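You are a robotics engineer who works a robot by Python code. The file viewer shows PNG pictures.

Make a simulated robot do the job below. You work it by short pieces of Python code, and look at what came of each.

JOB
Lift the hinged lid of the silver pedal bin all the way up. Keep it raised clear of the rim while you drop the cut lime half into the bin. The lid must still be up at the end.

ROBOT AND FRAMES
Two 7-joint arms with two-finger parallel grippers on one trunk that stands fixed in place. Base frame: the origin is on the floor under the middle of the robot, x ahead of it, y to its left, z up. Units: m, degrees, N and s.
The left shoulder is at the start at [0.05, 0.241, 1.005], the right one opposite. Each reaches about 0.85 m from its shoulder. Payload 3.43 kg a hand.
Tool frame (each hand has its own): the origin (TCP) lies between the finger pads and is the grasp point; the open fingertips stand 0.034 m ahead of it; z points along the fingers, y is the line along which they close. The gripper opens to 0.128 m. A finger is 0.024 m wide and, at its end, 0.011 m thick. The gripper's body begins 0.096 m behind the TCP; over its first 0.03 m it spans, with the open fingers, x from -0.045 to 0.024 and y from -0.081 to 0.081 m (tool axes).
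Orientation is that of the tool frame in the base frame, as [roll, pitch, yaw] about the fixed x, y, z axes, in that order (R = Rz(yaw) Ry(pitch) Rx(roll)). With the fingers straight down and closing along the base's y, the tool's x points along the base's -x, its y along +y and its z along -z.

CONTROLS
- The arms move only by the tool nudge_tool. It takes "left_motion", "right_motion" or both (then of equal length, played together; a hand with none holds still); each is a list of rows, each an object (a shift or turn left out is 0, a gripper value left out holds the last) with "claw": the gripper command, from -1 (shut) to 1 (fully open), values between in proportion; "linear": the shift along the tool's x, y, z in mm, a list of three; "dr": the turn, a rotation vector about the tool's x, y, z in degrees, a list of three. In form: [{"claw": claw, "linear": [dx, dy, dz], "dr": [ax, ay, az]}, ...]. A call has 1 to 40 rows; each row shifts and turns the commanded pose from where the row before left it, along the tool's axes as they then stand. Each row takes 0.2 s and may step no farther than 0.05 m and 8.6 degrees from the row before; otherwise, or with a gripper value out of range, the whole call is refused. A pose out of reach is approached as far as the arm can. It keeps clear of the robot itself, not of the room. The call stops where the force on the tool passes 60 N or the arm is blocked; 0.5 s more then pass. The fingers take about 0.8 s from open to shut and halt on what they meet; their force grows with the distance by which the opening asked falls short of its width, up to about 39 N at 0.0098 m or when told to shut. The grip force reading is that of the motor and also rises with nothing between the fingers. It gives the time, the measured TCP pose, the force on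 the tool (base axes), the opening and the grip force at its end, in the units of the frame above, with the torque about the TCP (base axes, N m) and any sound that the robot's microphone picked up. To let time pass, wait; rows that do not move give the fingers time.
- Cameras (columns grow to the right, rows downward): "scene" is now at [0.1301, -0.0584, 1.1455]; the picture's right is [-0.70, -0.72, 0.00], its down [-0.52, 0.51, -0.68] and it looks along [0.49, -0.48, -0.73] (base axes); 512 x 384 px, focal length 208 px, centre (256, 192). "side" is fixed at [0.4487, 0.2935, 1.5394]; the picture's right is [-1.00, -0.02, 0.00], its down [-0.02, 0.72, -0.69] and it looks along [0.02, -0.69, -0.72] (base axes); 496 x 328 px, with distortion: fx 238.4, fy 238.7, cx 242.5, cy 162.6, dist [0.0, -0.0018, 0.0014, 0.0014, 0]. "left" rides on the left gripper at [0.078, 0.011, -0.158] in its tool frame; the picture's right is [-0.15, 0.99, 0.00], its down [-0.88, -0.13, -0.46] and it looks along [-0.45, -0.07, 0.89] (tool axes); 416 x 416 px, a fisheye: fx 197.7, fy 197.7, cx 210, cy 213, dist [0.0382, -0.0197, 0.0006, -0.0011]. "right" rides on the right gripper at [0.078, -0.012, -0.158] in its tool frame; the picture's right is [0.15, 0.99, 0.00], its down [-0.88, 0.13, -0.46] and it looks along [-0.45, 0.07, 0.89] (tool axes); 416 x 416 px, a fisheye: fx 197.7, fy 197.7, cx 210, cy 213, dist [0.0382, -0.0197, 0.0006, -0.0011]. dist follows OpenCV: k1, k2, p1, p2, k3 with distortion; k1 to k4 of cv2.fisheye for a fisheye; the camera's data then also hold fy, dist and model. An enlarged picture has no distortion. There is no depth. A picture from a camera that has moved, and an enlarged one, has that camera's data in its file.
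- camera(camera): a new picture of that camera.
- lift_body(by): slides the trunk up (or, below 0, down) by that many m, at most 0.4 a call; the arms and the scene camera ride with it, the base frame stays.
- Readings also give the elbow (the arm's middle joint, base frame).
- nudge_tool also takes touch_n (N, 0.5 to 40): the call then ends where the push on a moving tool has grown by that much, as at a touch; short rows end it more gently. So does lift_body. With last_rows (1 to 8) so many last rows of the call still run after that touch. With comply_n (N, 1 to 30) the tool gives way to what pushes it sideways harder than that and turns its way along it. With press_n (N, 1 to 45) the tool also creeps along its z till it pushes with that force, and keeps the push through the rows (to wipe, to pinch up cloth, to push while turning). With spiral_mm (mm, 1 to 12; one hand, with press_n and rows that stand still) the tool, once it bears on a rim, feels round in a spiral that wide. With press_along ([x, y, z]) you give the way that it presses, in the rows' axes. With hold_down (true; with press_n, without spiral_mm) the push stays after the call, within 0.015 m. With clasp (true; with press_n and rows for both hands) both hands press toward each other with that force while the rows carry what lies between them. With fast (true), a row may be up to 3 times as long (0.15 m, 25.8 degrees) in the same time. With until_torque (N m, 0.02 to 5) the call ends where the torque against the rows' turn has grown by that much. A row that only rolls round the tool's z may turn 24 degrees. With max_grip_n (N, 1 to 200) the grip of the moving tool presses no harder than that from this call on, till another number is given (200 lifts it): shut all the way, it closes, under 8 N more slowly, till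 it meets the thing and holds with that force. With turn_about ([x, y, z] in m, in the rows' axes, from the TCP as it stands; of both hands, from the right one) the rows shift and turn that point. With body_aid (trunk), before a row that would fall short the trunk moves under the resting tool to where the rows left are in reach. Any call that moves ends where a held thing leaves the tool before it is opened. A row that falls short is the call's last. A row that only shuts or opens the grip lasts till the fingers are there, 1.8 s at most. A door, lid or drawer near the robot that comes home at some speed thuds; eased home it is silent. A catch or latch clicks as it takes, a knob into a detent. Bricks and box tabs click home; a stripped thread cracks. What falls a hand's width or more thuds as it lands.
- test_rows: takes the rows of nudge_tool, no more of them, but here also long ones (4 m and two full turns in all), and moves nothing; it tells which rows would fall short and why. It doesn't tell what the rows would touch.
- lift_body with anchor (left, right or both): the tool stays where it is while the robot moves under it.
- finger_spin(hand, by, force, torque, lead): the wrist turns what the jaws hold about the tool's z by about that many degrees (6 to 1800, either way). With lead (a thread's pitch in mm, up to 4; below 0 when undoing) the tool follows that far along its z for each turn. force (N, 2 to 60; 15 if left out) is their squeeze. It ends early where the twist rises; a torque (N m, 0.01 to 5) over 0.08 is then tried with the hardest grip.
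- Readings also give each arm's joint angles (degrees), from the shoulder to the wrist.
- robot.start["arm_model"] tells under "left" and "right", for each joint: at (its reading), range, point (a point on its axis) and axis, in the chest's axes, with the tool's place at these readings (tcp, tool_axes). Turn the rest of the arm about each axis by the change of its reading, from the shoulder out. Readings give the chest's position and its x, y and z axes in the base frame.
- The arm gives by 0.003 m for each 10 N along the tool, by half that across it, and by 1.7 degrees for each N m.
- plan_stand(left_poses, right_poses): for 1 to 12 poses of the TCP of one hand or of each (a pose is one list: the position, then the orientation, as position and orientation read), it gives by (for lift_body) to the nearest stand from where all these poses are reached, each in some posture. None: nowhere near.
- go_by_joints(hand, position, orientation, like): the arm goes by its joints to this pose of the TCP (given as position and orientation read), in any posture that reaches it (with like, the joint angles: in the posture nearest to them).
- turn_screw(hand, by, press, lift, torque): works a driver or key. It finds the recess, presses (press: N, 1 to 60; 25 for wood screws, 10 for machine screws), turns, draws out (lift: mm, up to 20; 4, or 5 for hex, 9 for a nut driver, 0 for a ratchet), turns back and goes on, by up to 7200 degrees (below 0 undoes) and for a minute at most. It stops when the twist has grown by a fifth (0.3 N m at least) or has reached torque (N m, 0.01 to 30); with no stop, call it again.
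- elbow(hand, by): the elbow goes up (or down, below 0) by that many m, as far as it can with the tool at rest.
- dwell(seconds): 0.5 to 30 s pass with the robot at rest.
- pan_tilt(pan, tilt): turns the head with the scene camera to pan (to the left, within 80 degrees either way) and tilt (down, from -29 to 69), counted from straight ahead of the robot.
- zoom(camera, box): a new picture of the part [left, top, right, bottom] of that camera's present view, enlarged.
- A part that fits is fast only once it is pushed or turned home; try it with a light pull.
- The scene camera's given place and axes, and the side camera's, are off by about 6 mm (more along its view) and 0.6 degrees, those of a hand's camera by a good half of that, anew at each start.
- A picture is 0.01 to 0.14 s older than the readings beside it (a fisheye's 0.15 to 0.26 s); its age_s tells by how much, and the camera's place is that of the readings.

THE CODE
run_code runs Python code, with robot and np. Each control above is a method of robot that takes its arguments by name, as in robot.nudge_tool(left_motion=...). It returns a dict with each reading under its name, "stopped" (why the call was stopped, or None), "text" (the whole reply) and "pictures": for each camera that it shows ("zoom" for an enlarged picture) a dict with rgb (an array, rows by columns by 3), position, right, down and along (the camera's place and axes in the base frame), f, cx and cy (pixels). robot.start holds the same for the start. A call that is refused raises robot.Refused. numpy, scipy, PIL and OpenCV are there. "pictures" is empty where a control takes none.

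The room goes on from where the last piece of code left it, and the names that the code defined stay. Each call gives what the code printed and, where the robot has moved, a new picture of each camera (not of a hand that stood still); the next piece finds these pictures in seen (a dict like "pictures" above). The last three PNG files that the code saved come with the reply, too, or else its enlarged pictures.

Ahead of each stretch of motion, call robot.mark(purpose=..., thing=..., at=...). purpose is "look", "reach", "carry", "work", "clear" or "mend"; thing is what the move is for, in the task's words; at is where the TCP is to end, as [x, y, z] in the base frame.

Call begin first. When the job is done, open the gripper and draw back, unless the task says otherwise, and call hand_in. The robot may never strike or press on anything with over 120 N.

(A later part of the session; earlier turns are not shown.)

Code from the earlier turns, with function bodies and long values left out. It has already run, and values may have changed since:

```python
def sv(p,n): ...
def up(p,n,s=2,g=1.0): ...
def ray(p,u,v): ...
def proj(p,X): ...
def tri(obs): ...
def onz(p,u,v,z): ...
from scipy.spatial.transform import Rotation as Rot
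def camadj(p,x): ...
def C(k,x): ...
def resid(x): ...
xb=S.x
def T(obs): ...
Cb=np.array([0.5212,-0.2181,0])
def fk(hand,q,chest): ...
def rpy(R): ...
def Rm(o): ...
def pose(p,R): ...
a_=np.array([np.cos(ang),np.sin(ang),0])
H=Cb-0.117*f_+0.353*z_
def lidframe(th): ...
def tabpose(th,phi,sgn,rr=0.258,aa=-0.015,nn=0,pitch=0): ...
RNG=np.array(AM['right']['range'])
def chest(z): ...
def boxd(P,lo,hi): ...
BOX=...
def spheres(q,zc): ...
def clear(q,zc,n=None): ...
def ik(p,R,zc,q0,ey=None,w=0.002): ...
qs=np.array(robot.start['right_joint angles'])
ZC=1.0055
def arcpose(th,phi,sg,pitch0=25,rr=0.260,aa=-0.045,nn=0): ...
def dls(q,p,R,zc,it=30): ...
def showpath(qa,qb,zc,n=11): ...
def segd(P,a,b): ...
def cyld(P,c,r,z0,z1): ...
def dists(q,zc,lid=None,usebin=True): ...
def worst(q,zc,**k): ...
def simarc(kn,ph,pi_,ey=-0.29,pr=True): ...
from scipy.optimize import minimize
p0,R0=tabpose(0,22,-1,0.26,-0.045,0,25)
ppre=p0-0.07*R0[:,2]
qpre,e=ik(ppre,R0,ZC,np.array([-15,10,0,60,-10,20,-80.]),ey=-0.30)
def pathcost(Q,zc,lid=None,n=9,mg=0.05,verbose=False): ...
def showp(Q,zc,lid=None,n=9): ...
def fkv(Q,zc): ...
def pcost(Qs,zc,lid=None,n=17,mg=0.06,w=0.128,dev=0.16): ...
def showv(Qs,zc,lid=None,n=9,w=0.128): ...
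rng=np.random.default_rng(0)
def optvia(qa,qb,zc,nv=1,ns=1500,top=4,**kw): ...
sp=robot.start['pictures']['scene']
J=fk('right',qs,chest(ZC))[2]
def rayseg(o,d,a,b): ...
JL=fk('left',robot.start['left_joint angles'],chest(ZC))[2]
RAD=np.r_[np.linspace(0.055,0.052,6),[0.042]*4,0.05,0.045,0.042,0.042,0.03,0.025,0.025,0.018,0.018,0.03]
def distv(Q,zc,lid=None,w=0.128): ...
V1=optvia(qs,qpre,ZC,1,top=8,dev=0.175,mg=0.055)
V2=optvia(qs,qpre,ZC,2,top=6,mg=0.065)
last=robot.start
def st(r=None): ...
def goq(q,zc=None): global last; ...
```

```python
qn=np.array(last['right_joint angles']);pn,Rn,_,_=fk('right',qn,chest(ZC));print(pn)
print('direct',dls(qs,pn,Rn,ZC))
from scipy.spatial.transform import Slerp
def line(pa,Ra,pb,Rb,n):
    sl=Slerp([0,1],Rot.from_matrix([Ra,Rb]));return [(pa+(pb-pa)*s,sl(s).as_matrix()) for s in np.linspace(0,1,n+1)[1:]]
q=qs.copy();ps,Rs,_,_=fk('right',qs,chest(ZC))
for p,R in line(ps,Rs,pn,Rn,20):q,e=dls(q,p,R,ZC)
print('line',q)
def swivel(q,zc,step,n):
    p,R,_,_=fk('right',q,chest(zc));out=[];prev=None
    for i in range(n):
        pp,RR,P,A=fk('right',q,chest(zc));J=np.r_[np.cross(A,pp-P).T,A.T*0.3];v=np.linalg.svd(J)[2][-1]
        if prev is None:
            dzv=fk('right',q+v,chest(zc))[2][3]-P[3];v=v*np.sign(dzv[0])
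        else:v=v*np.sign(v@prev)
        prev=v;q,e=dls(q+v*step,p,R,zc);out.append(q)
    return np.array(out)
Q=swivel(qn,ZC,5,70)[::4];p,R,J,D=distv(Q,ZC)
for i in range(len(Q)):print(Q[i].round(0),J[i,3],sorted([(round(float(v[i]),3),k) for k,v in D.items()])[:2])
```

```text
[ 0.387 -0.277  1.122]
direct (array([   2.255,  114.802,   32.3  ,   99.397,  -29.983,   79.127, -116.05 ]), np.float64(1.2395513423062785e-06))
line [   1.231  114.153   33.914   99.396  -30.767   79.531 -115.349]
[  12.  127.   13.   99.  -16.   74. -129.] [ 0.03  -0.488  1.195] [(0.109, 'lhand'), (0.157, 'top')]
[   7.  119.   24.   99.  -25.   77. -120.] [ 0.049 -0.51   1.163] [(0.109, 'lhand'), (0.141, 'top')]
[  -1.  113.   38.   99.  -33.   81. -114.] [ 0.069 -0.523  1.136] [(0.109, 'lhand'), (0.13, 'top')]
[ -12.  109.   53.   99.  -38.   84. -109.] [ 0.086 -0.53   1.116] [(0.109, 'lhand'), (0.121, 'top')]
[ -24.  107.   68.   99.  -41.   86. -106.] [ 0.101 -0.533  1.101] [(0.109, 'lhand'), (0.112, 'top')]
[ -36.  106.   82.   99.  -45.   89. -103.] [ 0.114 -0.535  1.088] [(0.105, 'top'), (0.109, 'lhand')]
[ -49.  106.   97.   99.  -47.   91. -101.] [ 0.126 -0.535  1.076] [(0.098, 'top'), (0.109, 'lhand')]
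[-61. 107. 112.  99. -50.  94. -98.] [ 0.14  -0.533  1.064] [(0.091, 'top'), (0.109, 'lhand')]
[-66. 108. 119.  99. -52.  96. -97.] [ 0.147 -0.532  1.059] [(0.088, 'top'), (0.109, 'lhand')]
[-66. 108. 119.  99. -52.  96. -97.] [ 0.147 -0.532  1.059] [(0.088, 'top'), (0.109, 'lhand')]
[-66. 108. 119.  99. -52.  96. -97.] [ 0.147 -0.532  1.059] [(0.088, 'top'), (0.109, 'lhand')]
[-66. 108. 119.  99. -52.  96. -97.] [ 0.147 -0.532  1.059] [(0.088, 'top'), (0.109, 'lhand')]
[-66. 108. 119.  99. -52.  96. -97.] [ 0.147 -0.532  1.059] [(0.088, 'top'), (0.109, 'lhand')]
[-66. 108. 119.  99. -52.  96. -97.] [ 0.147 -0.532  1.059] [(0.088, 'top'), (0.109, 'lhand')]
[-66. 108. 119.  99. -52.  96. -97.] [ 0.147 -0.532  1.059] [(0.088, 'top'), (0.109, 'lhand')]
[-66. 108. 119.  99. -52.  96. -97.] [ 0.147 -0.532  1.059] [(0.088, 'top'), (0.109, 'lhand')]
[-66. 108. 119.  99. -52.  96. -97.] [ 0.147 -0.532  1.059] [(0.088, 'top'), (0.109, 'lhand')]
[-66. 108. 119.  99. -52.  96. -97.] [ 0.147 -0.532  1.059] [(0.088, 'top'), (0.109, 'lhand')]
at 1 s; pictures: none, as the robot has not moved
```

```python
def allsol(p,R,zc,n=150):
    out=[]
    for i in range(n):
        q,e=dls(rng.uniform(RNG[:,0],RNG[:,1]),p,R,zc,it=40)
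        if e<1e-3:out.append(q)
    return np.array(out)
def report(qa,S,zc,like,top=14,lid=None):
    for q in sorted(S,key=lambda q:np.linalg.norm(q-like))[:top]:
        p,R,J,D=distv(qa+(q-qa)*np.linspace(0,1,25)[:,None],zc,lid)
        print('  ',q.round(0),'dev %.2f sink %.2f'%(segd(p,p[0],p[-1]).max(),min(p[0,2],p[-1,2])-p[:,2].min()),'el',J[-1,3],sorted([(round(float(v.min()),3),k) for k,v in D.items()])[:3])
def coneq2(q,zc):
    J=fkv(q[None],zc)[2][0];u=J[5]-J[1];d=np.linalg.norm(u);u/=d
    al=np.degrees(np.arccos(np.clip((0.31**2+d*d-0.3**2)/(2*0.31*d),-1,1)));return al-np.degrees(np.arcsin(u[1]))
def costB(v,h):
    q=v*30;zc=ZC+h;c=pcost([qn,q],zc,mg=0.075,dev=0.13)
    p,R,J,D=distv(q[None],ZC)
    c+=np.linalg.norm(p[0]-ppre)+0.12*Rot.from_matrix(R[0].T@R0).magnitude()+0.08*np.linalg.norm(np.radians(q-qpre))
    for zz in (ZC,ZC+h/2):
        D=distv(q[None],zz)[3]
        for k,x in D.items():c+=600*max(0,(0.04 if k in('torso','thigh') else 0.085)-x[0])**2
    return c+0.01*max(0,coneq2(q,zc)-31)**2
QB={}
for h in (0.1,0.15,0.2):
    o=[minimize(costB,np.array(x)/30.,args=(h,),method='L-BFGS-B',bounds=[((a+12)/30,(b-12)/30) for a,b in RNG]) for x in ([70,10,-10,70,-100,90,-90],[40,0,0,70,-60,60,-100],[100,20,-70,60,-50,70,-120])]
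    s=min(o,key=lambda s:s.fun);QB[h]=s.x*30;print(h,s.fun,coneq2(QB[h],ZC));showv([qn,QB[h]],ZC+h,n=6)
    p,R,_,_=fk('right',QB[h],chest(ZC+h));S_=allsol(p,R,ZC+h);print(len(S_),(S_[:,1]>90).sum());report(qn,S_,ZC+h,QB[h],40)
```

```text
[(0.085, 'lhand'), (0.101, 'torso'), (0.113, 'top')]
   [ 116.   30. -114.  132.  -84.   85. -125.] dev 0.09 sink 0.00 el [ 0.302 -0.383  1.269] [(0.072, 'lhand'), (0.101, 'torso'), (0.159, 'head')]
   [ 124.   27. -122.  132.  -81.   76. -126.] dev 0.08 sink 0.00 el [ 0.292 -0.366  1.306] [(0.067, 'lhand'), (0.1, 'torso'), (0.159, 'head')]
   [ 127.   25. -125.  132.  -79.   73. -127.] dev 0.09 sink 0.00 el [ 0.286 -0.356  1.322] [(0.064, 'lhand'), (0.098, 'torso'), (0.159, 'head')]
   [ 131.   22. -128.  132.  -77.   69. -128.] dev 0.10 sink 0.00 el [ 0.28  -0.345  1.337] [(0.061, 'lhand'), (0.096, 'torso'), (0.159, 'head')]
   [ 132.   22. -129.  132.  -76.   68. -128.] dev 0.11 sink 0.00 el [ 0.278 -0.342  1.341] [(0.06, 'lhand'), (0.096, 'torso'), (0.159, 'head')]
   [ 134.   19. -132.  132.  -75.   64. -129.] dev 0.12 sink 0.00 el [ 0.272 -0.331  1.354] [(0.058, 'lhand'), (0.093, 'torso'), (0.159, 'head')]
   [ 141.   13. -138.  132.  -69.   55. -133.] dev 0.16 sink 0.00 el [ 0.252 -0.297  1.385] [(0.05, 'lhand'), (0.085, 'torso'), (0.132, 'head')]
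   [ 149.    3. -145.  132.  -59.   44. -140.] dev 0.20 sink 0.01 el [ 0.224 -0.247  1.413] [(0.028, 'lhand'), (0.064, 'torso'), (0.096, 'head')]
   [ 143.   11. -140.  132.  113.  -53.   46.] dev 0.29 sink 0.00 el [ 0.247 -0.287  1.392] [(0.009, 'lhand'), (0.1, 'torso'), (0.125, 'head')]
   [  98.   35.  -97.  132.   89. -100.   55.] dev 0.22 sink 0.00 el [ 0.314 -0.401  1.192] [(0.081, 'lhand'), (0.101, 'torso'), (0.104, 'wall')]
   [  92.   35.  -91.  132.   87. -106.   55.] dev 0.23 sink 0.00 el [ 0.316 -0.403  1.166] [(0.082, 'lhand'), (0.101, 'torso'), (0.102, 'wall')]
   [  81.   34.  -80.  132.   83. -115.   54.] dev 0.24 sink 0.01 el [ 0.315 -0.4    1.118] [(0.085, 'lhand'), (0.1, 'wall'), (0.101, 'torso')]
   [  81.   34.  -80.  132.   83. -115.   54.] dev 0.24 sink 0.01 el [ 0.315 -0.4    1.118] [(0.085, 'lhand'), (0.1, 'wall'), (0.101, 'torso')]
   [  81.   34.  -80.  132.   83. -115.   54.] dev 0.24 sink 0.01 el [ 0.315 -0.4    1.118] [(0.085, 'lhand'), (0.1, 'wall'), (0.101, 'torso')]
   [  81.   34.  -80.  132.   83. -115.   54.] dev 0.24 sink 0.01 el [ 0.315 -0.4    1.118] [(0.085, 'lhand'), (0.1, 'wall'), (0.101, 'torso')]
   [  81.   34.  -80.  132.   83. -115.   54.] dev 0.24 sink 0.01 el [ 0.315 -0.4    1.118] [(0.085, 'lhand'), (0.1, 'wall'), (0.101, 'torso')]
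   [  81.   34.  -80.  132.   83. -115.   54.] dev 0.24 sink 0.01 el [ 0.315 -0.4    1.118] [(0.085, 'lhand'), (0.1, 'wall'), (0.101, 'torso')]
   [  81.   34.  -80.  132.   83. -115.   54.] dev 0.24 sink 0.01 el [ 0.315 -0.4    1.118] [(0.085, 'lhand'), (0.1, 'wall'), (0.101, 'torso')]
   [  81.   34.  -80.  132.   83. -115.   54.] dev 0.24 sink 0.01 el [ 0.315 -0.4    1.118] [(0.085, 'lhand'), (0.1, 'wall'), (0.101, 'torso')]
0.2 1.6950744004309615 31.199819984901445
[  95.4   34.8  -94.2  132.   -91.7  103.  -124.6]
  tcp [ 0.387 -0.277  1.322] z [ 0.33  0.63 -0.71] el [ 0.026 -0.481  1.403] wr [ 0.309 -0.425  1.489] dev 0.00 [(0.109, 'lhand'), (0.206, 'torso')]
  tcp [ 0.359 -0.337  1.214] z [ 0.23  0.66 -0.71] el [ 0.017 -0.534  1.305] wr [ 0.305 -0.494  1.382] dev 0.09 [(0.194, 'lhand'), (0.229, 'torso')]
  tcp [ 0.341 -0.3    1.109] z [-0.01  0.67 -0.74] el [ 0.064 -0.552  1.215] wr [ 0.342 -0.459  1.283] dev 0.09 [(0.173, 'top'), (0.221, 'lhand')]
  tcp [ 0.323 -0.228  1.038] z [-0.23  0.5  -0.83] el [ 0.152 -0.533  1.166] wr [ 0.377 -0.346  1.235] dev 0.04 [(0.174, 'top'), (0.179, 'torso')]
  tcp [ 0.309 -0.178  0.996] z [-0.23  0.13 -0.97] el [ 0.247 -0.48   1.173] wr [ 0.363 -0.208  1.224] dev 0.02 [(0.112, 'lhand'), (0.127, 'torso')]
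  tcp [ 0.324 -0.168  0.985] z [ 0.11 -0.28 -0.95] el [ 0.315 -0.402  1.229] wr [ 0.299 -0.103  1.21 ] dev 0.00 [(0.085, 'lhand'), (0.101, 'torso')]
29 0
   [  98.   35.  -97.  132.  -91.  101. -125.] dev 0.10 sink 0.00 el [ 0.314 -0.402  1.24 ] [(0.081, 'lhand'), (0.101, 'torso'), (0.159, 'head')]
   [  91.   35.  -90.  132.  -93.  107. -125.] dev 0.10 sink 0.00 el [ 0.316 -0.403  1.209] [(0.082, 'lhand'), (0.101, 'torso'), (0.157, 'top')]
   [  85.   35.  -84.  132.  -95.  112. -125.] dev 0.11 sink 0.00 el [ 0.315 -0.402  1.184] [(0.084, 'lhand'), (0.101, 'torso'), (0.147, 'top')]
   [  81.   34.  -80.  132.  -97.  115. -126.] dev 0.11 sink 0.00 el [ 0.315 -0.4    1.168] [(0.085, 'lhand'), (0.101, 'torso'), (0.14, 'top')]
   [  81.   34.  -80.  132.  -97.  115. -126.] dev 0.11 sink 0.00 el [ 0.315 -0.4    1.168] [(0.085, 'lhand'), (0.101, 'torso'), (0.14, 'top')]
   [  81.   34.  -80.  132.  -97.  115. -126.] dev 0.11 sink 0.00 el [ 0.315 -0.4    1.168] [(0.085, 'lhand'), (0.101, 'torso'), (0.14, 'top')]
   [  81.   34.  -80.  132.  -97.  115. -126.] dev 0.11 sink 0.00 el [ 0.315 -0.4    1.168] [(0.085, 'lhand'), (0.101, 'torso'), (0.14, 'top')]
   [  81.   34.  -80.  132.  -97.  115. -126.] dev 0.11 sink 0.00 el [ 0.315 -0.4    1.168] [(0.085, 'lhand'), (0.101, 'torso'), (0.14, 'top')]
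   [ 125.   26. -122.  132.  -80.   76. -127.] dev 0.08 sink 0.00 el [ 0.291 -0.364  1.359] [(0.066, 'lhand'), (0.1, 'torso'), (0.159, 'head')]
   [ 132.   21. -130.  132.  -76.   67. -128.] dev 0.11 sink 0.00 el [ 0.277 -0.34   1.394] [(0.059, 'lhand'), (0.095, 'torso'), (0.159, 'head')]
   [ 142.   12. -139.  132.  -68.   54. -133.] dev 0.16 sink 0.00 el [ 0.25  -0.293  1.438] [(0.048, 'lhand'), (0.085, 'torso'), (0.13, 'head')]
   [ 143.   11. -140.  132.  113.  -53.   46.] dev 0.29 sink 0.00 el [ 0.247 -0.288  1.441] [(0.009, 'lhand'), (0.1, 'torso'), (0.126, 'head')]
   [ 142.   12. -139.  132.  112.  -54.   47.] dev 0.29 sink 0.00 el [ 0.249 -0.292  1.439] [(0.013, 'lhand'), (0.101, 'torso'), (0.129, 'head')]
   [ 128.   24. -125.  132.  101.  -72.   53.] dev 0.24 sink 0.00 el [ 0.286 -0.355  1.373] [(0.064, 'lhand'), (0.101, 'torso'), (0.139, 'wall')]
   [ 127.   25. -125.  132.  101.  -73.   53.] dev 0.24 sink 0.00 el [ 0.287 -0.356  1.371] [(0.064, 'lhand'), (0.101, 'torso'), (0.138, 'wall')]
   [ 125.   26. -123.  132.  100.  -75.   53.] dev 0.23 sink 0.00 el [ 0.29  -0.362  1.362] [(0.066, 'lhand'), (0.101, 'torso'), (0.134, 'wall')]
   [ 124.   27. -122.  132.   99.  -76.   54.] dev 0.23 sink 0.00 el [ 0.292 -0.365  1.357] [(0.067, 'lhand'), (0.101, 'torso'), (0.131, 'wall')]
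   [ 120.   29. -118.  132.   97.  -81.   54.] dev 0.22 sink 0.00 el [ 0.298 -0.376  1.336] [(0.069, 'lhand'), (0.101, 'torso'), (0.123, 'wall')]
   [ 118.   30. -116.  132.   97.  -83.   55.] dev 0.22 sink 0.00 el [ 0.301 -0.38   1.327] [(0.071, 'lhand'), (0.101, 'torso'), (0.12, 'wall')]
   [ 117.   30. -115.  132.   96.  -83.   55.] dev 0.22 sink 0.00 el [ 0.301 -0.381  1.325] [(0.071, 'lhand'), (0.101, 'torso'), (0.12, 'wall')]
   [ 115.   31. -113.  132.   95.  -86.   55.] dev 0.22 sink 0.00 el [ 0.304 -0.385  1.314] [(0.073, 'lhand'), (0.101, 'torso'), (0.117, 'wall')]
   [ 109.   33. -107.  132.   93.  -91.   55.] dev 0.22 sink 0.00 el [ 0.309 -0.393  1.287] [(0.076, 'lhand'), (0.101, 'torso'), (0.111, 'wall')]
   [ 106.   33. -104.  132.   92.  -94.   55.] dev 0.22 sink 0.00 el [ 0.311 -0.396  1.275] [(0.077, 'lhand'), (0.101, 'torso'), (0.109, 'wall')]
   [  91.   35.  -90.  132.   87. -107.   55.] dev 0.23 sink 0.00 el [ 0.316 -0.403  1.211] [(0.082, 'lhand'), (0.101, 'torso'), (0.102, 'wall')]
   [  86.   35.  -85.  132.   85. -111.   55.] dev 0.23 sink 0.00 el [ 0.316 -0.402  1.19 ] [(0.084, 'lhand'), (0.101, 'torso'), (0.101, 'wall')]
   [  81.   34.  -80.  132.   83. -115.   54.] dev 0.24 sink 0.01 el [ 0.315 -0.4    1.168] [(0.085, 'lhand'), (0.1, 'wall'), (0.101, 'torso')]
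   [  81.   34.  -80.  132.   83. -115.   54.] dev 0.24 sink 0.01 el [ 0.315 -0.4    1.168] [(0.085, 'lhand'), (0.1, 'wall'), (0.101, 'torso')]
   [  81.   34.  -80.  132.   83. -115.   54.] dev 0.24 sink 0.01 el [ 0.315 -0.4    1.168] [(0.085, 'lhand'), (0.1, 'wall'), (0.101, 'torso')]
   [  81.   34.  -80.  132.   83. -115.   54.] dev 0.24 sink 0.01 el [ 0.315 -0.4    1.168] [(0.085, 'lhand'), (0.1, 'wall'), (0.101, 'torso')]
at 1 s; pictures: none, as the robot has not moved
```

```python
def report(qa,S,zc,like,top=14,lid=None):
    seenq=[]
    for q in sorted(S,key=lambda q:np.linalg.norm(q-like)):
        if any(np.linalg.norm(q-s)<25 for s in seenq):continue
        seenq.append(q)
        if len(seenq)>top:break
        p,R,J,D=distv(qa+(q-qa)*np.linspace(0,1,25)[:,None],zc,lid)
        print('  ',q.round(0),'dev %.2f sink %.2f'%(segd(p,p[0],p[-1]).max(),min(p[0,2],p[-1,2])-p[:,2].min()),'el',J[-1,3].round(2),sorted([(round(float(v.min()),3),k) for k,v in D.items()])[:2])
def costB2(v,h):
    q=v*30;J=fkv(q[None],ZC)[2][0]
    return costB(v,h)+0.01*max(0,-45-q[2])**2+3000*max(0,-0.32-J[3,1])**2
for h in (0.08,0.14,0.2):
    o=[minimize(costB2,np.array(x)/30.,args=(h,),method='L-BFGS-B',bounds=[((a+12)/30,(b-12)/30) for a,b in RNG]) for x in ([70,10,-10,70,-100,90,-90],[40,0,0,70,-60,60,-100],[100,20,-70,60,-50,70,-120],[60,20,-40,80,-30,-70,-120])]
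    s=min(o,key=lambda s:s.fun);QB[h]=s.x*30;print(h,[round(s.fun,2) for s in o],coneq2(QB[h],ZC));showv([qn,QB[h]],ZC+h,n=5)
    p,R,_,_=fk('right',QB[h],chest(ZC+h));S_=allsol(p,R,ZC+h);print(len(S_),(S_[:,1]>90).sum());report(qn,S_,ZC+h,QB[h],14)
```

```text
0.08 [np.float64(2.37), np.float64(2.34), np.float64(2.44), np.float64(2.79)] 31.796934975145454
[  88.6   15.8  -16.    60.4  -84.4  103.  -114.8]
  tcp [ 0.387 -0.277  1.202] z [ 0.33  0.63 -0.71] el [ 0.026 -0.481  1.283] wr [ 0.309 -0.425  1.369] dev 0.00 [(0.109, 'lhand'), (0.206, 'torso')]
  tcp [ 0.399 -0.391  1.216] z [ 0.51  0.74 -0.45] el [ 0.036 -0.546  1.146] wr [ 0.28  -0.564  1.322] dev 0.11 [(0.17, 'top'), (0.221, 'apron')]
  tcp [ 0.462 -0.403  1.183] z [ 0.48  0.84 -0.25] el [ 0.136 -0.537  1.041] wr [ 0.349 -0.601  1.243] dev 0.15 [(0.089, 'top'), (0.102, 'sponge')]
  tcp [ 0.54  -0.287  1.187] z [ 0.28  0.93 -0.22] el [ 0.268 -0.455  1.026] wr [ 0.473 -0.507  1.239] dev 0.13 [(0.074, 'top'), (0.104, 'sponge')]
  tcp [ 0.545 -0.085  1.237] z [ 0.05  0.91 -0.41] el [ 0.35  -0.321  1.097] wr [ 0.534 -0.3    1.334] dev 0.00 [(0.082, 'lhand'), (0.141, 'torso')]
82 22
   [  88.   12.   -8.   60.  -92.  107. -115.] dev 0.15 sink 0.03 el [ 0.35 -0.3   1.09] [(0.061, 'top'), (0.067, 'sponge')]
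   [  91.   21.  -27.   60.  -74.   97. -116.] dev 0.14 sink 0.02 el [ 0.34 -0.35  1.11] [(0.077, 'sponge'), (0.078, 'top')]
   [  97.   29.  -47.   60.  -58.   88. -120.] dev 0.14 sink 0.02 el [ 0.32 -0.38  1.13] [(0.082, 'lhand'), (0.089, 'sponge')]
   [ 108.   34.  -71.   60.  -39.   80. -127.] dev 0.14 sink 0.02 el [ 0.3  -0.4   1.17] [(0.082, 'lhand'), (0.105, 'sponge')]
   [ 123.   35. -102.   60.  -14.   74. -139.] dev 0.14 sink 0.02 el [ 0.27 -0.4   1.23] [(0.082, 'lhand'), (0.119, 'sponge')]
   [ 131.   33. -120.   60.    1.   73. -147.] dev 0.13 sink 0.02 el [ 0.26 -0.39  1.26] [(0.082, 'lhand'), (0.122, 'sponge')]
   [ 140.   26. -142.   60.   22.   75. -158.] dev 0.12 sink 0.03 el [ 0.24 -0.37  1.29] [(0.082, 'lhand'), (0.121, 'sponge')]
   [ -49.  147.   62.   60.   -0.   73. -146.] dev 0.02 sink 0.00 el [ 0.26 -0.4   1.25] [(0.043, 'lhand'), (0.151, 'wall')]
   [ -60.  144.   84.   60.  -19.   75. -136.] dev 0.02 sink 0.00 el [ 0.28 -0.41  1.22] [(0.032, 'lhand'), (0.151, 'wall')]
   [ 138.   28. -136.   60. -164.  -74.   25.] dev 0.39 sink 0.04 el [ 0.25 -0.38  1.28] [(0.015, 'wall'), (0.082, 'lhand')]
   [ 137.  -16.  132.   60.  -75. -115.    3.] dev 0.79 sink 0.26 el [ 0.27 -0.17  1.3 ] [(-0.042, 'soap'), (-0.022, 'top')]
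   [  87.    4.    5.   60.   75. -115.   64.] dev 0.48 sink 0.00 el [ 0.36 -0.27  1.09] [(0.011, 'wall'), (0.052, 'top')]
   [  90.   19.  -22.   60.  101. -100.   65.] dev 0.44 sink 0.00 el [ 0.35 -0.34  1.1 ] [(0.006, 'wall'), (0.073, 'sponge')]
   [ 97.  29. -47.  60. 122. -88.  60.] dev 0.42 sink 0.00 el [ 0.32 -0.38  1.13] [(0.001, 'wall'), (0.082, 'lhand')]
0.14 [np.float64(2.08), np.float64(2.21), np.float64(2.13), np.float64(2.44)] 31.265943572654248
[ 66.4  14.5 -19.3  67.6 -58.2 103.  -74.3]
  tcp [ 0.387 -0.277  1.262] z [ 0.33  0.63 -0.71] el [ 0.026 -0.481  1.343] wr [ 0.309 -0.425  1.429] dev 0.00 [(0.109, 'lhand'), (0.206, 'torso')]
  tcp [ 0.397 -0.364  1.249] z [ 0.39  0.81 -0.43] el [ 0.043 -0.547  1.205] wr [ 0.306 -0.556  1.351] dev 0.09 [(0.218, 'lhand'), (0.228, 'top')]
  tcp [ 0.442 -0.356  1.193] z [ 0.26  0.95 -0.19] el [ 0.128 -0.536  1.082] wr [ 0.381 -0.579  1.239] dev 0.12 [(0.13, 'top'), (0.139, 'sponge')]
  tcp [ 0.489 -0.237  1.165] z [-0.05  1.   -0.06] el [ 0.245 -0.451  1.023] wr [ 0.5   -0.472  1.18 ] dev 0.11 [(0.071, 'top'), (0.106, 'sponge')]
  tcp [ 0.472 -0.049  1.186] z [-0.43  0.89 -0.12] el [ 0.334 -0.313  1.042] wr [ 0.574 -0.26   1.215] dev 0.00 [(0.085, 'lhand'), (0.131, 'torso')]
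54 0
   [ 69.  20. -30.  68. -49.  98. -78.] dev 0.12 sink 0.02 el [ 0.33 -0.34  1.06] [(0.084, 'top'), (0.085, 'lhand')]
   [ 64.   2.   1.  68. -76. 115. -69.] dev 0.13 sink 0.03 el [ 0.34 -0.25  1.03] [(0.052, 'top'), (0.084, 'sponge')]
   [ 79.  30. -54.  68. -30.  89. -89.] dev 0.12 sink 0.01 el [ 0.32 -0.38  1.1 ] [(0.085, 'lhand'), (0.115, 'sponge')]
   [ 88.  34. -72.  68. -17.  86. -97.] dev 0.11 sink 0.00 el [ 0.32 -0.4   1.14] [(0.085, 'lhand'), (0.13, 'sponge')]
   [ 102.   35.  -97.   68.    2.   84. -108.] dev 0.11 sink 0.00 el [ 0.31 -0.4   1.2 ] [(0.085, 'lhand'), (0.131, 'wall')]
   [ 112.   32. -116.   68.   16.   85. -117.] dev 0.10 sink 0.00 el [ 0.31 -0.39  1.24] [(0.083, 'lhand'), (0.131, 'wall')]
   [ 120.   27. -134.   68.   30.   89. -126.] dev 0.10 sink 0.00 el [ 0.3  -0.37  1.28] [(0.079, 'lhand'), (0.131, 'wall')]
   [ 112.   32. -117.   68. -164.  -85.   62.] dev 0.39 sink 0.00 el [ 0.31 -0.39  1.24] [(0.039, 'wall'), (0.06, 'lhand')]
   [ 120.   27. -134.   68. -151.  -89.   54.] dev 0.39 sink 0.00 el [ 0.3  -0.37  1.27] [(0.017, 'wall'), (0.07, 'lhand')]
   [ 73.  25. -40.  68. 139. -93.  98.] dev 0.39 sink 0.06 el [ 0.33 -0.36  1.08] [(0.023, 'wall'), (0.085, 'lhand')]
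   [  65.    9.  -11.   68.  114. -108.  108.] dev 0.41 sink 0.06 el [ 0.34 -0.29  1.03] [(0.025, 'wall'), (0.061, 'top')]
   [ 88.  34. -73.  68. 164. -85.  83.] dev 0.39 sink 0.08 el [ 0.32 -0.4   1.14] [(0.022, 'wall'), (0.085, 'lhand')]
0.2 [np.float64(1.8), np.float64(1.8), np.float64(1.8), np.float64(2.06)] 31.24812348038741
[  44.4   14.7  -27.7   83.7   26.9  101.4 -122.8]
  tcp [ 0.387 -0.277  1.322] z [ 0.33  0.63 -0.71] el [ 0.026 -0.481  1.403] wr [ 0.309 -0.425  1.489] dev 0.00 [(0.109, 'lhand'), (0.206, 'torso')]
  tcp [ 0.366 -0.309  1.326] z [ 0.15  0.97 -0.2 ] el [ 0.049 -0.547  1.265] wr [ 0.33  -0.538  1.372] dev 0.04 [(0.165, 'lhand'), (0.237, 'torso')]
  tcp [ 0.359 -0.318  1.318] z [-0.17  0.91  0.38] el [ 0.115 -0.535  1.128] wr [ 0.398 -0.532  1.227] dev 0.05 [(0.176, 'top'), (0.18, 'lhand')]
  tcp [ 0.368 -0.298  1.307] z [-0.49  0.45  0.75] el [ 0.202 -0.45   1.032] wr [ 0.482 -0.404  1.13 ] dev 0.03 [(0.08, 'top'), (0.115, 'sponge')]
  tcp [ 0.381 -0.239  1.307] z [-0.6  -0.2   0.78] el [ 0.274 -0.311  1.002] wr [ 0.522 -0.192  1.124] dev 0.00 [(0.113, 'torso'), (0.117, 'lhand')]
30 0
   [  45.   15.  -29.   84.   28.  102. -124.] dev 0.05 sink 0.00 el [ 0.27 -0.31  1.  ] [(0.07, 'top'), (0.109, 'lhand')]
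   [  54.   26.  -48.   84.   40.  110. -136.] dev 0.06 sink 0.00 el [ 0.29 -0.37  1.05] [(0.102, 'top'), (0.109, 'lhand')]
   [ 40. -17.  11.  84.  -6.  95. -90.] dev 0.05 sink 0.00 el [ 0.26 -0.15  0.99] [(0.026, 'torso'), (0.047, 'top')]
   [  56.   28.  -51.   84. -138. -111.   42.] dev 0.34 sink 0.00 el [ 0.29 -0.37  1.06] [(0.108, 'wall'), (0.109, 'lhand')]
   [  41.    7.  -18.   84. -161.  -98.   65.] dev 0.34 sink 0.00 el [ 0.27 -0.28  0.99] [(0.059, 'top'), (0.092, 'torso')]
at 1 s; pictures: none, as the robot has not moved
```

```python
def costB3(v,h):
    q=v*30;zc=ZC+h;c=pcost([qn,q],zc,mg=0.07,dev=0.16)
    p,R,J,D=distv(q[None],ZC)
    c+=np.linalg.norm(p[0]-ppre)+0.35*Rot.from_matrix(R[0].T@R0).magnitude()+0.25*Rot.from_matrix(R[0].T@Rn).magnitude()+0.08*np.linalg.norm(np.radians(q-qpre))
    for k,x in D.items():c+=600*max(0,(0.04 if k in('torso','thigh') else 0.08)-x[0])**2
    return c+0.01*max(0,coneq2(q,zc)-27)**2+0.01*max(0,-45-q[2])**2+3000*max(0,-0.32-J[0,3,1])**2
for h in (0.1,0.15):
    o=[minimize(costB3,np.array(x)/30.,args=(h,),method='L-BFGS-B',bounds=[((a+10)/30,(b-10)/30) for a,b in RNG]) for x in ([70,10,-10,70,-100,90,-90],[40,0,0,70,-60,60,-100],[100,20,-70,60,-50,70,-120],[60,20,-40,80,-30,-70,-120],[80,10,-30,60,-130,70,-120])]
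    s=min(o,key=lambda s:s.fun);QB[h]=s.x*30;print(h,[round(s.fun,2) for s in o],coneq2(QB[h],ZC));showv([qn,QB[h]],ZC+h,n=5)
    p,R,_,_=fk('right',QB[h],chest(ZC+h));S_=allsol(p,R,ZC+h);print(len(S_),(S_[:,1]>90).sum());report(qn,S_,ZC+h,QB[h],12)
    q=QB[h].copy();p,R,_,_=fk('right',q,chest(ZC))
    for i,(pp,RR) in enumerate(line(p,R,ppre,R0,40)):
        q,e=dls(q,pp,RR,ZC)
        if i%5==4:
            _,_,J,D=distv(q[None],ZC);print('   desc',q.round(0),round(e,3),pp,J[0,3],sorted([(round(float(v.min()),3),k) for k,v in D.items()])[:2])
```

```text
0.1 [np.float64(2.93), np.float64(3.22), np.float64(2.81), np.float64(3.71), np.float64(2.81)] 27.525542115496627
[  79.5   16.5  -28.5   63.1  -84.1  105.  -137. ]
  tcp [ 0.387 -0.277  1.222] z [ 0.33  0.63 -0.71] el [ 0.026 -0.481  1.303] wr [ 0.309 -0.425  1.389] dev 0.00 [(0.109, 'lhand'), (0.206, 'torso')]
  tcp [ 0.405 -0.39   1.2  ] z [ 0.46  0.74 -0.5 ] el [ 0.039 -0.546  1.166] wr [ 0.298 -0.564  1.318] dev 0.12 [(0.19, 'top'), (0.232, 'lhand')]
  tcp [ 0.469 -0.386  1.129] z [ 0.38  0.85 -0.38] el [ 0.132 -0.537  1.054] wr [ 0.379 -0.585  1.218] dev 0.16 [(0.102, 'top'), (0.114, 'sponge')]
  tcp [ 0.54  -0.255  1.095] z [ 0.14  0.91 -0.4 ] el [ 0.259 -0.455  1.019] wr [ 0.506 -0.468  1.19 ] dev 0.13 [(0.067, 'top'), (0.101, 'sponge')]
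  tcp [ 0.546 -0.061  1.114] z [-0.1   0.78 -0.61] el [ 0.348 -0.321  1.068] wr [ 0.569 -0.246  1.259] dev 0.00 [(0.077, 'lhand'), (0.132, 'wall')]
62 0
   [  79.   15.  -26.   63.  -86.  107. -137.] dev 0.17 sink 0.02 el [ 0.35 -0.31  1.06] [(0.064, 'top'), (0.074, 'sponge')]
   [  85.   23.  -44.   63.  -71.   97. -139.] dev 0.16 sink 0.01 el [ 0.34 -0.35  1.09] [(0.077, 'lhand'), (0.085, 'sponge')]
   [  98.   30.  -74.   63.  -47.   84. -146.] dev 0.15 sink 0.00 el [ 0.32 -0.38  1.15] [(0.077, 'lhand'), (0.106, 'sponge')]
   [ 110.   31.  -97.   63.  -29.   78. -155.] dev 0.15 sink 0.00 el [ 0.31 -0.39  1.2 ] [(0.077, 'lhand'), (0.118, 'sponge')]
   [ 119.   29. -114.   63.  -15.   75. -162.] dev 0.14 sink 0.00 el [ 0.3  -0.38  1.23] [(0.077, 'lhand'), (0.123, 'sponge')]
   [ 127.   24. -133.   63.    3.   74. -172.] dev 0.13 sink 0.01 el [ 0.29 -0.36  1.27] [(0.077, 'lhand'), (0.124, 'sponge')]
   [ 132.   19. -146.   63. -164.  -75.    1.] dev 0.39 sink 0.00 el [ 0.28 -0.33  1.29] [(-0.011, 'wall'), (0.077, 'lhand')]
   [ 127.  -23.  133.   63.  -86. -111.  -24.] dev 0.77 sink 0.22 el [ 0.29 -0.13  1.27] [(-0.047, 'soap'), (-0.041, 'top')]
   [  76.    7.  -12.   63.   80. -115.   43.] dev 0.44 sink 0.03 el [ 0.35 -0.28  1.05] [(-0.005, 'wall'), (0.048, 'top')]
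   [  79.   16.  -27.   63.   95. -106.   43.] dev 0.43 sink 0.02 el [ 0.35 -0.32  1.07] [(-0.01, 'wall'), (0.065, 'top')]
   [ 85.  23. -44.  63. 109. -97.  41.] dev 0.42 sink 0.02 el [ 0.34 -0.35  1.09] [(-0.014, 'wall'), (0.077, 'lhand')]
   [ 96.  30. -70.  63. 129. -86.  35.] dev 0.40 sink 0.02 el [ 0.33 -0.38  1.14] [(-0.018, 'wall'), (0.077, 'lhand')]
   desc [  70.   24.  -32.   80.  -89.  105. -147.] 0.0 [ 0.524 -0.096  0.935] [ 0.326 -0.359  0.924] [(0.04, 'top'), (0.075, 'apron')]
   desc [  60.   33.  -34.   96.  -97.  102. -158.] 0.0 [ 0.501 -0.131  0.856] [ 0.289 -0.4    0.886] [(-0.004, 'top'), (0.021, 'apron')]
   desc [  48.   42.  -38.  110. -108.   94. -168.] 0.0 [ 0.479 -0.165  0.777] [ 0.239 -0.44   0.858] [(-0.044, 'top'), (-0.028, 'apron')]
   desc [  42.   55.  -52.  121. -123.   75. -172.] 0.002 [ 0.456 -0.2    0.698] [ 0.186 -0.488  0.874] [(-0.076, 'top'), (-0.028, 'apron')]
   desc [  32.   62.  -63.  124. -151.   60. -171.] 0.0 [ 0.433 -0.235  0.619] [ 0.142 -0.507  0.873] [(-0.075, 'top'), (-0.029, 'apron')]
   desc [   2.   57.  -49.  118. -164.   51. -172.] 0.13 [ 0.411 -0.269  0.54 ] [ 0.07  -0.494  0.825] [(-0.077, 'apron'), (-0.048, 'top')]
   desc [ -20.   40.  -31.  109. -164.   40. -172.] 0.338 [ 0.388 -0.304  0.461] [-0.017 -0.435  0.771] [(-0.024, 'apron'), (0.008, 'top')]
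   desc [ -14.   16.   -3.   44. -164.  -45. -172.] 0.494 [ 0.366 -0.338  0.383] [-0.003 -0.327  0.711] [(0.063, 'apron'), (0.064, 'bin')]
0.15 [np.float64(2.67), np.float64(3.14), np.float64(2.67), np.float64(3.44), np.float64(2.67)] 25.555065234354657
[  61.2   17.2  -45.1   91.7  -85.9  105.  -126. ]
  tcp [ 0.387 -0.277  1.272] z [ 0.33  0.63 -0.71] el [ 0.026 -0.481  1.353] wr [ 0.309 -0.425  1.439] dev 0.00 [(0.109, 'lhand'), (0.206, 'torso')]
  tcp [ 0.394 -0.357  1.177] z [ 0.29  0.74 -0.61] el [ 0.044 -0.546  1.217] wr [ 0.325 -0.531  1.321] dev 0.12 [(0.208, 'lhand'), (0.208, 'top')]
  tcp [ 0.421 -0.307  1.063] z [ 0.08  0.82 -0.56] el [ 0.123 -0.537  1.09 ] wr [ 0.402 -0.502  1.195] dev 0.17 [(0.131, 'top'), (0.149, 'sponge')]
  tcp [ 0.435 -0.166  0.996] z [-0.21  0.76 -0.62] el [ 0.232 -0.454  1.02 ] wr [ 0.484 -0.345  1.141] dev 0.11 [(0.068, 'top'), (0.102, 'sponge')]
  tcp [ 0.406 -0.004  0.984] z [-0.34  0.49 -0.8 ] el [ 0.32  -0.32   1.023] wr [ 0.487 -0.12   1.174] dev 0.00 [(0.078, 'lhand'), (0.126, 'top')]
37 0
   [  59.   15.  -42.   92.  -89.  108. -126.] dev 0.17 sink 0.00 el [ 0.32 -0.31  1.01] [(0.057, 'top'), (0.078, 'lhand')]
   [  74.   25.  -64.   92.  -72.   91. -129.] dev 0.16 sink 0.00 el [ 0.33 -0.36  1.08] [(0.078, 'lhand'), (0.107, 'top')]
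   [ 103.   28. -105.   92.  -43.   67. -144.] dev 0.13 sink 0.00 el [ 0.33 -0.37  1.21] [(0.078, 'lhand'), (0.15, 'sponge')]
   [ 114.   24. -121.   92.  -28.   61. -154.] dev 0.12 sink 0.00 el [ 0.32 -0.35  1.27] [(0.078, 'lhand'), (0.148, 'torso')]
   [ 124.   17. -136.   92.  -10.   57. -167.] dev 0.10 sink 0.00 el [ 0.31 -0.32  1.31] [(0.069, 'lhand'), (0.131, 'torso')]
   [ 76.  27. -68.  92. 110. -88.  50.] dev 0.33 sink 0.00 el [ 0.33 -0.36  1.09] [(0.016, 'wall'), (0.078, 'lhand')]
   [ 65.  21. -52.  92.  99. -99.  53.] dev 0.35 sink 0.01 el [ 0.32 -0.34  1.04] [(0.02, 'wall'), (0.078, 'lhand')]
   [ 93.  29. -91.  92. 126. -74.  43.] dev 0.31 sink 0.00 el [ 0.33 -0.38  1.17] [(0.013, 'wall'), (0.078, 'lhand')]
   [  55.   11.  -35.   92.   86. -114.   54.] dev 0.37 sink 0.02 el [ 0.31 -0.29  0.99] [(0.025, 'wall'), (0.045, 'top')]
   [ 105.   28. -108.   92.  139.  -66.   35.] dev 0.30 sink 0.00 el [ 0.33 -0.37  1.22] [(0.011, 'wall'), (0.078, 'lhand')]
   [ 121.   19. -131.   92.  164.  -58.   18.] dev 0.29 sink 0.00 el [ 0.31 -0.33  1.3 ] [(0.012, 'wall'), (0.073, 'lhand')]
   desc [  58.   24.  -50.  101.  -95.  105. -136.] 0.0 [ 0.401 -0.046  0.778] [ 0.302 -0.353  0.862] [(0.043, 'top'), (0.059, 'apron')]
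   desc [  53.   31.  -56.  111. -107.  101. -146.] 0.0 [ 0.396 -0.088  0.721] [ 0.276 -0.388  0.851] [(0.008, 'top'), (0.023, 'apron')]
   desc [  48.   39.  -63.  119. -123.   94. -154.] 0.0 [ 0.391 -0.129  0.665] [ 0.243 -0.424  0.843] [(-0.027, 'top'), (-0.013, 'apron')]
   desc [  41.   47.  -72.  124. -143.   84. -159.] 0.0 [ 0.386 -0.171  0.608] [ 0.203 -0.455  0.839] [(-0.044, 'apron'), (-0.041, 'top')]
   desc [  38.   53.  -86.  122. -164.   72. -157.] 0.024 [ 0.381 -0.213  0.552] [ 0.176 -0.478  0.847] [(-0.055, 'apron'), (-0.049, 'top')]
   desc [  74.   32. -147.  115. -164.   71. -108.] 0.117 [ 0.376 -0.255  0.496] [ 0.304 -0.397  0.917] [(0.002, 'top'), (0.042, 'apron')]
   desc [  63.   21. -147.  100. -164.   80.  -96.] 0.191 [ 0.371 -0.297  0.439] [ 0.304 -0.343  0.859] [(0.043, 'thigh'), (0.053, 'top')]
   desc [  45.   14. -147.   74. -164.   86.  -90.] 0.265 [ 0.366 -0.338  0.383] [ 0.251 -0.306  0.777] [(-0.018, 'thigh'), (0.099, 'bin')]
at 1 s; pictures: none, as the robot has not moved
```

```python
from scipy.interpolate import CubicSpline
h=0.1;qB=QB[0.1].copy();qB[6]=-120
def simrows(q,poses,zc,every=4,lid=None,w=0.128):
    q=np.array(q,float)
    for i,(pp,RR) in enumerate(poses):
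        q,e=dls(q,pp,RR,zc)
        if i%every==every-1 or i==len(poses)-1:
            _,_,J,D=distv(q[None],zc,lid,w);print('  ',i,q.round(0),round(e,3),pp,RR[:,2].round(2),'el',J[0,3],sorted([(round(float(v.min()),3),k) for k,v in D.items()])[:2])
    return q
for qm in ((qB+qpre)/2,np.array([30,6,-12,65,-55,60,-95]),np.array([30,0,-5,70,-60,55,-95])):
    cs=CubicSpline([0,.5,1],[qB,qm,qpre]);print(qm)
    simrows(qB,[fk('right',cs(s),chest(ZC+h))[:2] for s in np.linspace(0,1,33)[1:]],ZC+h)
```

```text
[ 29.722  13.556 -12.45   62.686 -49.538  64.447 -93.333]
   3 [  67.   15.  -22.   63.  -77.   96. -113.] 0.0 [ 0.553 -0.037  1.074] [-0.15  0.93 -0.33] el [ 0.334 -0.313  1.002] [(0.103, 'lhand'), (0.107, 'wall')]
   7 [  54.   13.  -16.   63.  -71.   87. -106.] 0.0 [ 0.567 -0.033  1.036] [-0.09  1.   -0.03] el [ 0.307 -0.304  0.942] [(0.091, 'wall'), (0.098, 'top')]
   11 [ 41.  11. -10.  63. -65.  78. -98.] 0.0 [ 0.586 -0.051  0.987] [0.1  0.97 0.22] el [ 0.266 -0.295  0.889] [(0.084, 'wall'), (0.101, 'top')]
   15 [ 29.   8.  -3.  63. -60.  69. -90.] 0.0 [ 0.602 -0.089  0.917] [0.36 0.86 0.35] el [ 0.216 -0.286  0.847] [(0.063, 'wall'), (0.087, 'torso')]
   19 [ 17.   6.   3.  63. -55.  59. -81.] 0.0 [ 0.601 -0.143  0.823] [0.64 0.69 0.33] el [ 0.159 -0.277  0.817] [(0.072, 'wall'), (0.075, 'torso')]
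   23 [  5.   5.   8.  62. -50.  49. -72.] 0.0 [ 0.568 -0.207  0.709] [0.87 0.47 0.17] el [ 0.097 -0.269  0.8  ] [(0.07, 'torso'), (0.094, 'apron')]
   27 [ -7.   3.  13.  62. -46.  39. -62.] 0.0 [ 0.491 -0.275  0.59 ] [ 0.96  0.24 -0.11] el [ 0.033 -0.264  0.796] [(0.054, 'apron'), (0.067, 'torso')]
   31 [-19.   3.  17.  62. -43.  28. -50.] 0.0 [ 0.366 -0.338  0.483] [ 0.91  0.03 -0.42] el [-0.031 -0.263  0.806] [(0.024, 'apron'), (0.066, 'torso')]
[ 30   6 -12  65 -55  60 -95]
   3 [  67.   12.  -23.   64.  -79.   94. -114.] 0.0 [ 0.551 -0.008  1.081] [-0.15  0.93 -0.33] el [ 0.338 -0.298  1.003] [(0.084, 'lhand'), (0.112, 'wall')]
   7 [  54.    8.  -18.   65.  -73.   83. -107.] 0.0 [0.562 0.015 1.05 ] [-0.09  1.   -0.01] el [ 0.311 -0.279  0.942] [(0.096, 'wall'), (0.107, 'torso')]
   11 [  42.    5.  -12.   65.  -68.   73. -100.] 0.0 [0.583 0.007 1.007] [0.09 0.97 0.25] el [ 0.271 -0.263  0.888] [(0.086, 'torso'), (0.089, 'wall')]
   15 [ 29.   2.  -5.  65. -63.  64. -93.] 0.0 [ 0.604 -0.03   0.937] [0.36 0.85 0.38] el [ 0.219 -0.251  0.845] [(0.062, 'wall'), (0.067, 'torso')]
   19 [ 17.   0.   1.  65. -57.  55. -84.] 0.0 [ 0.607 -0.088  0.837] [0.65 0.68 0.35] el [ 0.161 -0.243  0.815] [(0.056, 'torso'), (0.066, 'wall')]
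   23 [  5.  -0.   7.  64. -53.  46. -74.] 0.0 [ 0.575 -0.163  0.714] [0.87 0.46 0.17] el [ 0.098 -0.242  0.799] [(0.054, 'torso'), (0.105, 'thigh')]
   27 [ -7.   0.  13.  63. -48.  37. -63.] 0.0 [ 0.494 -0.249  0.588] [ 0.96  0.24 -0.11] el [ 0.033 -0.248  0.795] [(0.057, 'torso'), (0.076, 'thigh')]
   31 [-19.   3.  17.  62. -44.  28. -50.] 0.0 [ 0.366 -0.338  0.483] [ 0.91  0.03 -0.42] el [-0.031 -0.262  0.806] [(0.024, 'apron'), (0.066, 'torso')]
[ 30   0  -5  70 -60  55 -95]
   3 [  67.   10.  -22.   66.  -79.   90. -114.] 0.0 [0.55  0.009 1.108] [-0.12  0.95 -0.28] el [ 0.34  -0.29   1.005] [(0.064, 'lhand'), (0.118, 'wall')]
   7 [  55.    5.  -16.   68.  -74.   77. -108.] 0.0 [0.566 0.031 1.099] [-0.04  1.    0.08] el [ 0.314 -0.265  0.944] [(0.101, 'torso'), (0.101, 'wall')]
   11 [  42.    1.   -9.   70.  -69.   66. -101.] 0.0 [0.596 0.012 1.064] [0.16 0.92 0.35] el [ 0.274 -0.245  0.89 ] [(0.078, 'torso'), (0.079, 'wall')]
   15 [ 30.  -2.  -2.  70. -63.  57. -94.] 0.0 [ 0.624 -0.035  0.99 ] [0.44 0.77 0.47] el [ 0.222 -0.231  0.847] [(0.044, 'wall'), (0.057, 'torso')]
   19 [ 18.  -4.   4.  69. -58.  49. -85.] 0.0 [ 0.629 -0.1    0.876] [0.71 0.57 0.41] el [ 0.163 -0.223  0.817] [(0.044, 'torso'), (0.046, 'wall')]
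   23 [  6.  -4.  10.  68. -54.  41. -75.] 0.0 [ 0.592 -0.174  0.738] [0.91 0.37 0.2 ] el [ 0.1   -0.225  0.799] [(0.042, 'torso'), (0.098, 'thigh')]
   27 [ -6.  -2.  15.  66. -49.  35. -63.] 0.0 [ 0.504 -0.254  0.598] [ 0.98  0.19 -0.11] el [ 0.035 -0.236  0.795] [(0.05, 'torso'), (0.07, 'thigh')]
   31 [-18.   2.  18.  62. -45.  28. -49.] 0.0 [ 0.366 -0.338  0.483] [ 0.91  0.03 -0.42] el [-0.03  -0.259  0.806] [(0.024, 'apron'), (0.064, 'torso')]
at 1 s; pictures: none, as the robot has not moved
```

```python
robot.mark(purpose='reach',thing='lid of the silver pedal bin',at=[float(v) for v in p0])
showv([qn,qB],ZC+h,n=5)
last=robot.lift_body(by=h);st()
zc=last['chest position'][2]
if abs(zc-ZC-h)<0.01 and np.abs(np.array(last['right_joint angles'])-qn).max()<3:
    try: print(goq(qB,zc))
    except robot.Refused as ex: print('refused',ex)
print(last['text'])
```

```text
[  79.5   16.5  -28.5   63.1  -84.1  105.  -120. ]
  tcp [ 0.387 -0.277  1.222] z [ 0.33  0.63 -0.71] el [ 0.026 -0.481  1.303] wr [ 0.309 -0.425  1.389] dev 0.00 [(0.109, 'lhand'), (0.206, 'torso')]
  tcp [ 0.405 -0.39   1.2  ] z [ 0.46  0.74 -0.5 ] el [ 0.039 -0.546  1.166] wr [ 0.298 -0.564  1.318] dev 0.12 [(0.19, 'top'), (0.235, 'lhand')]
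  tcp [ 0.469 -0.386  1.129] z [ 0.38  0.85 -0.38] el [ 0.132 -0.537  1.054] wr [ 0.379 -0.585  1.218] dev 0.16 [(0.102, 'top'), (0.114, 'sponge')]
  tcp [ 0.54  -0.255  1.095] z [ 0.14  0.91 -0.4 ] el [ 0.259 -0.455  1.019] wr [ 0.506 -0.468  1.19 ] dev 0.13 [(0.067, 'top'), (0.101, 'sponge')]
  tcp [ 0.546 -0.061  1.114] z [-0.1   0.78 -0.61] el [ 0.348 -0.321  1.068] wr [ 0.569 -0.246  1.259] dev 0.00 [(0.063, 'lhand'), (0.133, 'wall')]
t 3.2 stop None p [0.3868, -0.277, 1.2201] o [135.4, -5.7, 146.4] F [-0.7, -0.1, -0.2] T [0.03, -0.05, 0.0] w 0.1281 0.1 q [12.6, 128.9, 9.9, 99.6, -13.5, 73.3, -131.0] el [0.026, -0.4809, 1.2994] chest [-0.0003, 0.0002, 1.1052]
t 7.4 stop None p [0.5467, -0.061, 1.1131] o [129.2, -13.9, 176.0] F [0.2, -0.7, 0.2] T [-0.01, -0.01, 0.02] w 0.1281 0.0 q [88.0, 25.6, -51.9, 62.6, -64.4, 93.3, -123.8] el [0.3375, -0.3591, 1.1071] chest [-0.0001, -0.0006, 1.1043]
23.386844158324532
time: 7.4
left_position: [0.3715, -0.0096, 1.2812]
left_orientation: [-179.9, 0.1, -179.9]
left_contact_force: [-0.3, 1.2, -0.2]
left_ft_torque: [-0.02, -0.01, -0.06]
left_grip_width: 0.1277
left_grasp_force: 0.0
left_joint angles: [153.0, -6.8, -118.1, 43.8, -22.7, 115.2, -130.0]
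left_elbow: [0.2003, 0.1887, 1.3711]
right_position: [0.5467, -0.061, 1.1131]
right_orientation: [129.2, -13.9, 176.0]
right_contact_force: [0.2, -0.7, 0.2]
right_ft_torque: [-0.01, -0.01, 0.02]
right_grip_width: 0.1281
right_grasp_force: 0.0
right_joint angles: [88.0, 25.6, -51.9, 62.6, -64.4, 93.3, -123.8]
right_elbow: [0.3375, -0.3591, 1.1071]
trunk travel left (down, up): [-0.276, 0.125]
chest position: [-0.0001, -0.0006, 1.1043]
chest axes: [[1.0, 0.0, 0.0], [0.0, 1.0, 0.0], [0.0, 0.0, 1.0]]
head pan, tilt: [-44.2, 46.8]
at 7 s; pictures: scene, right, left, side
```

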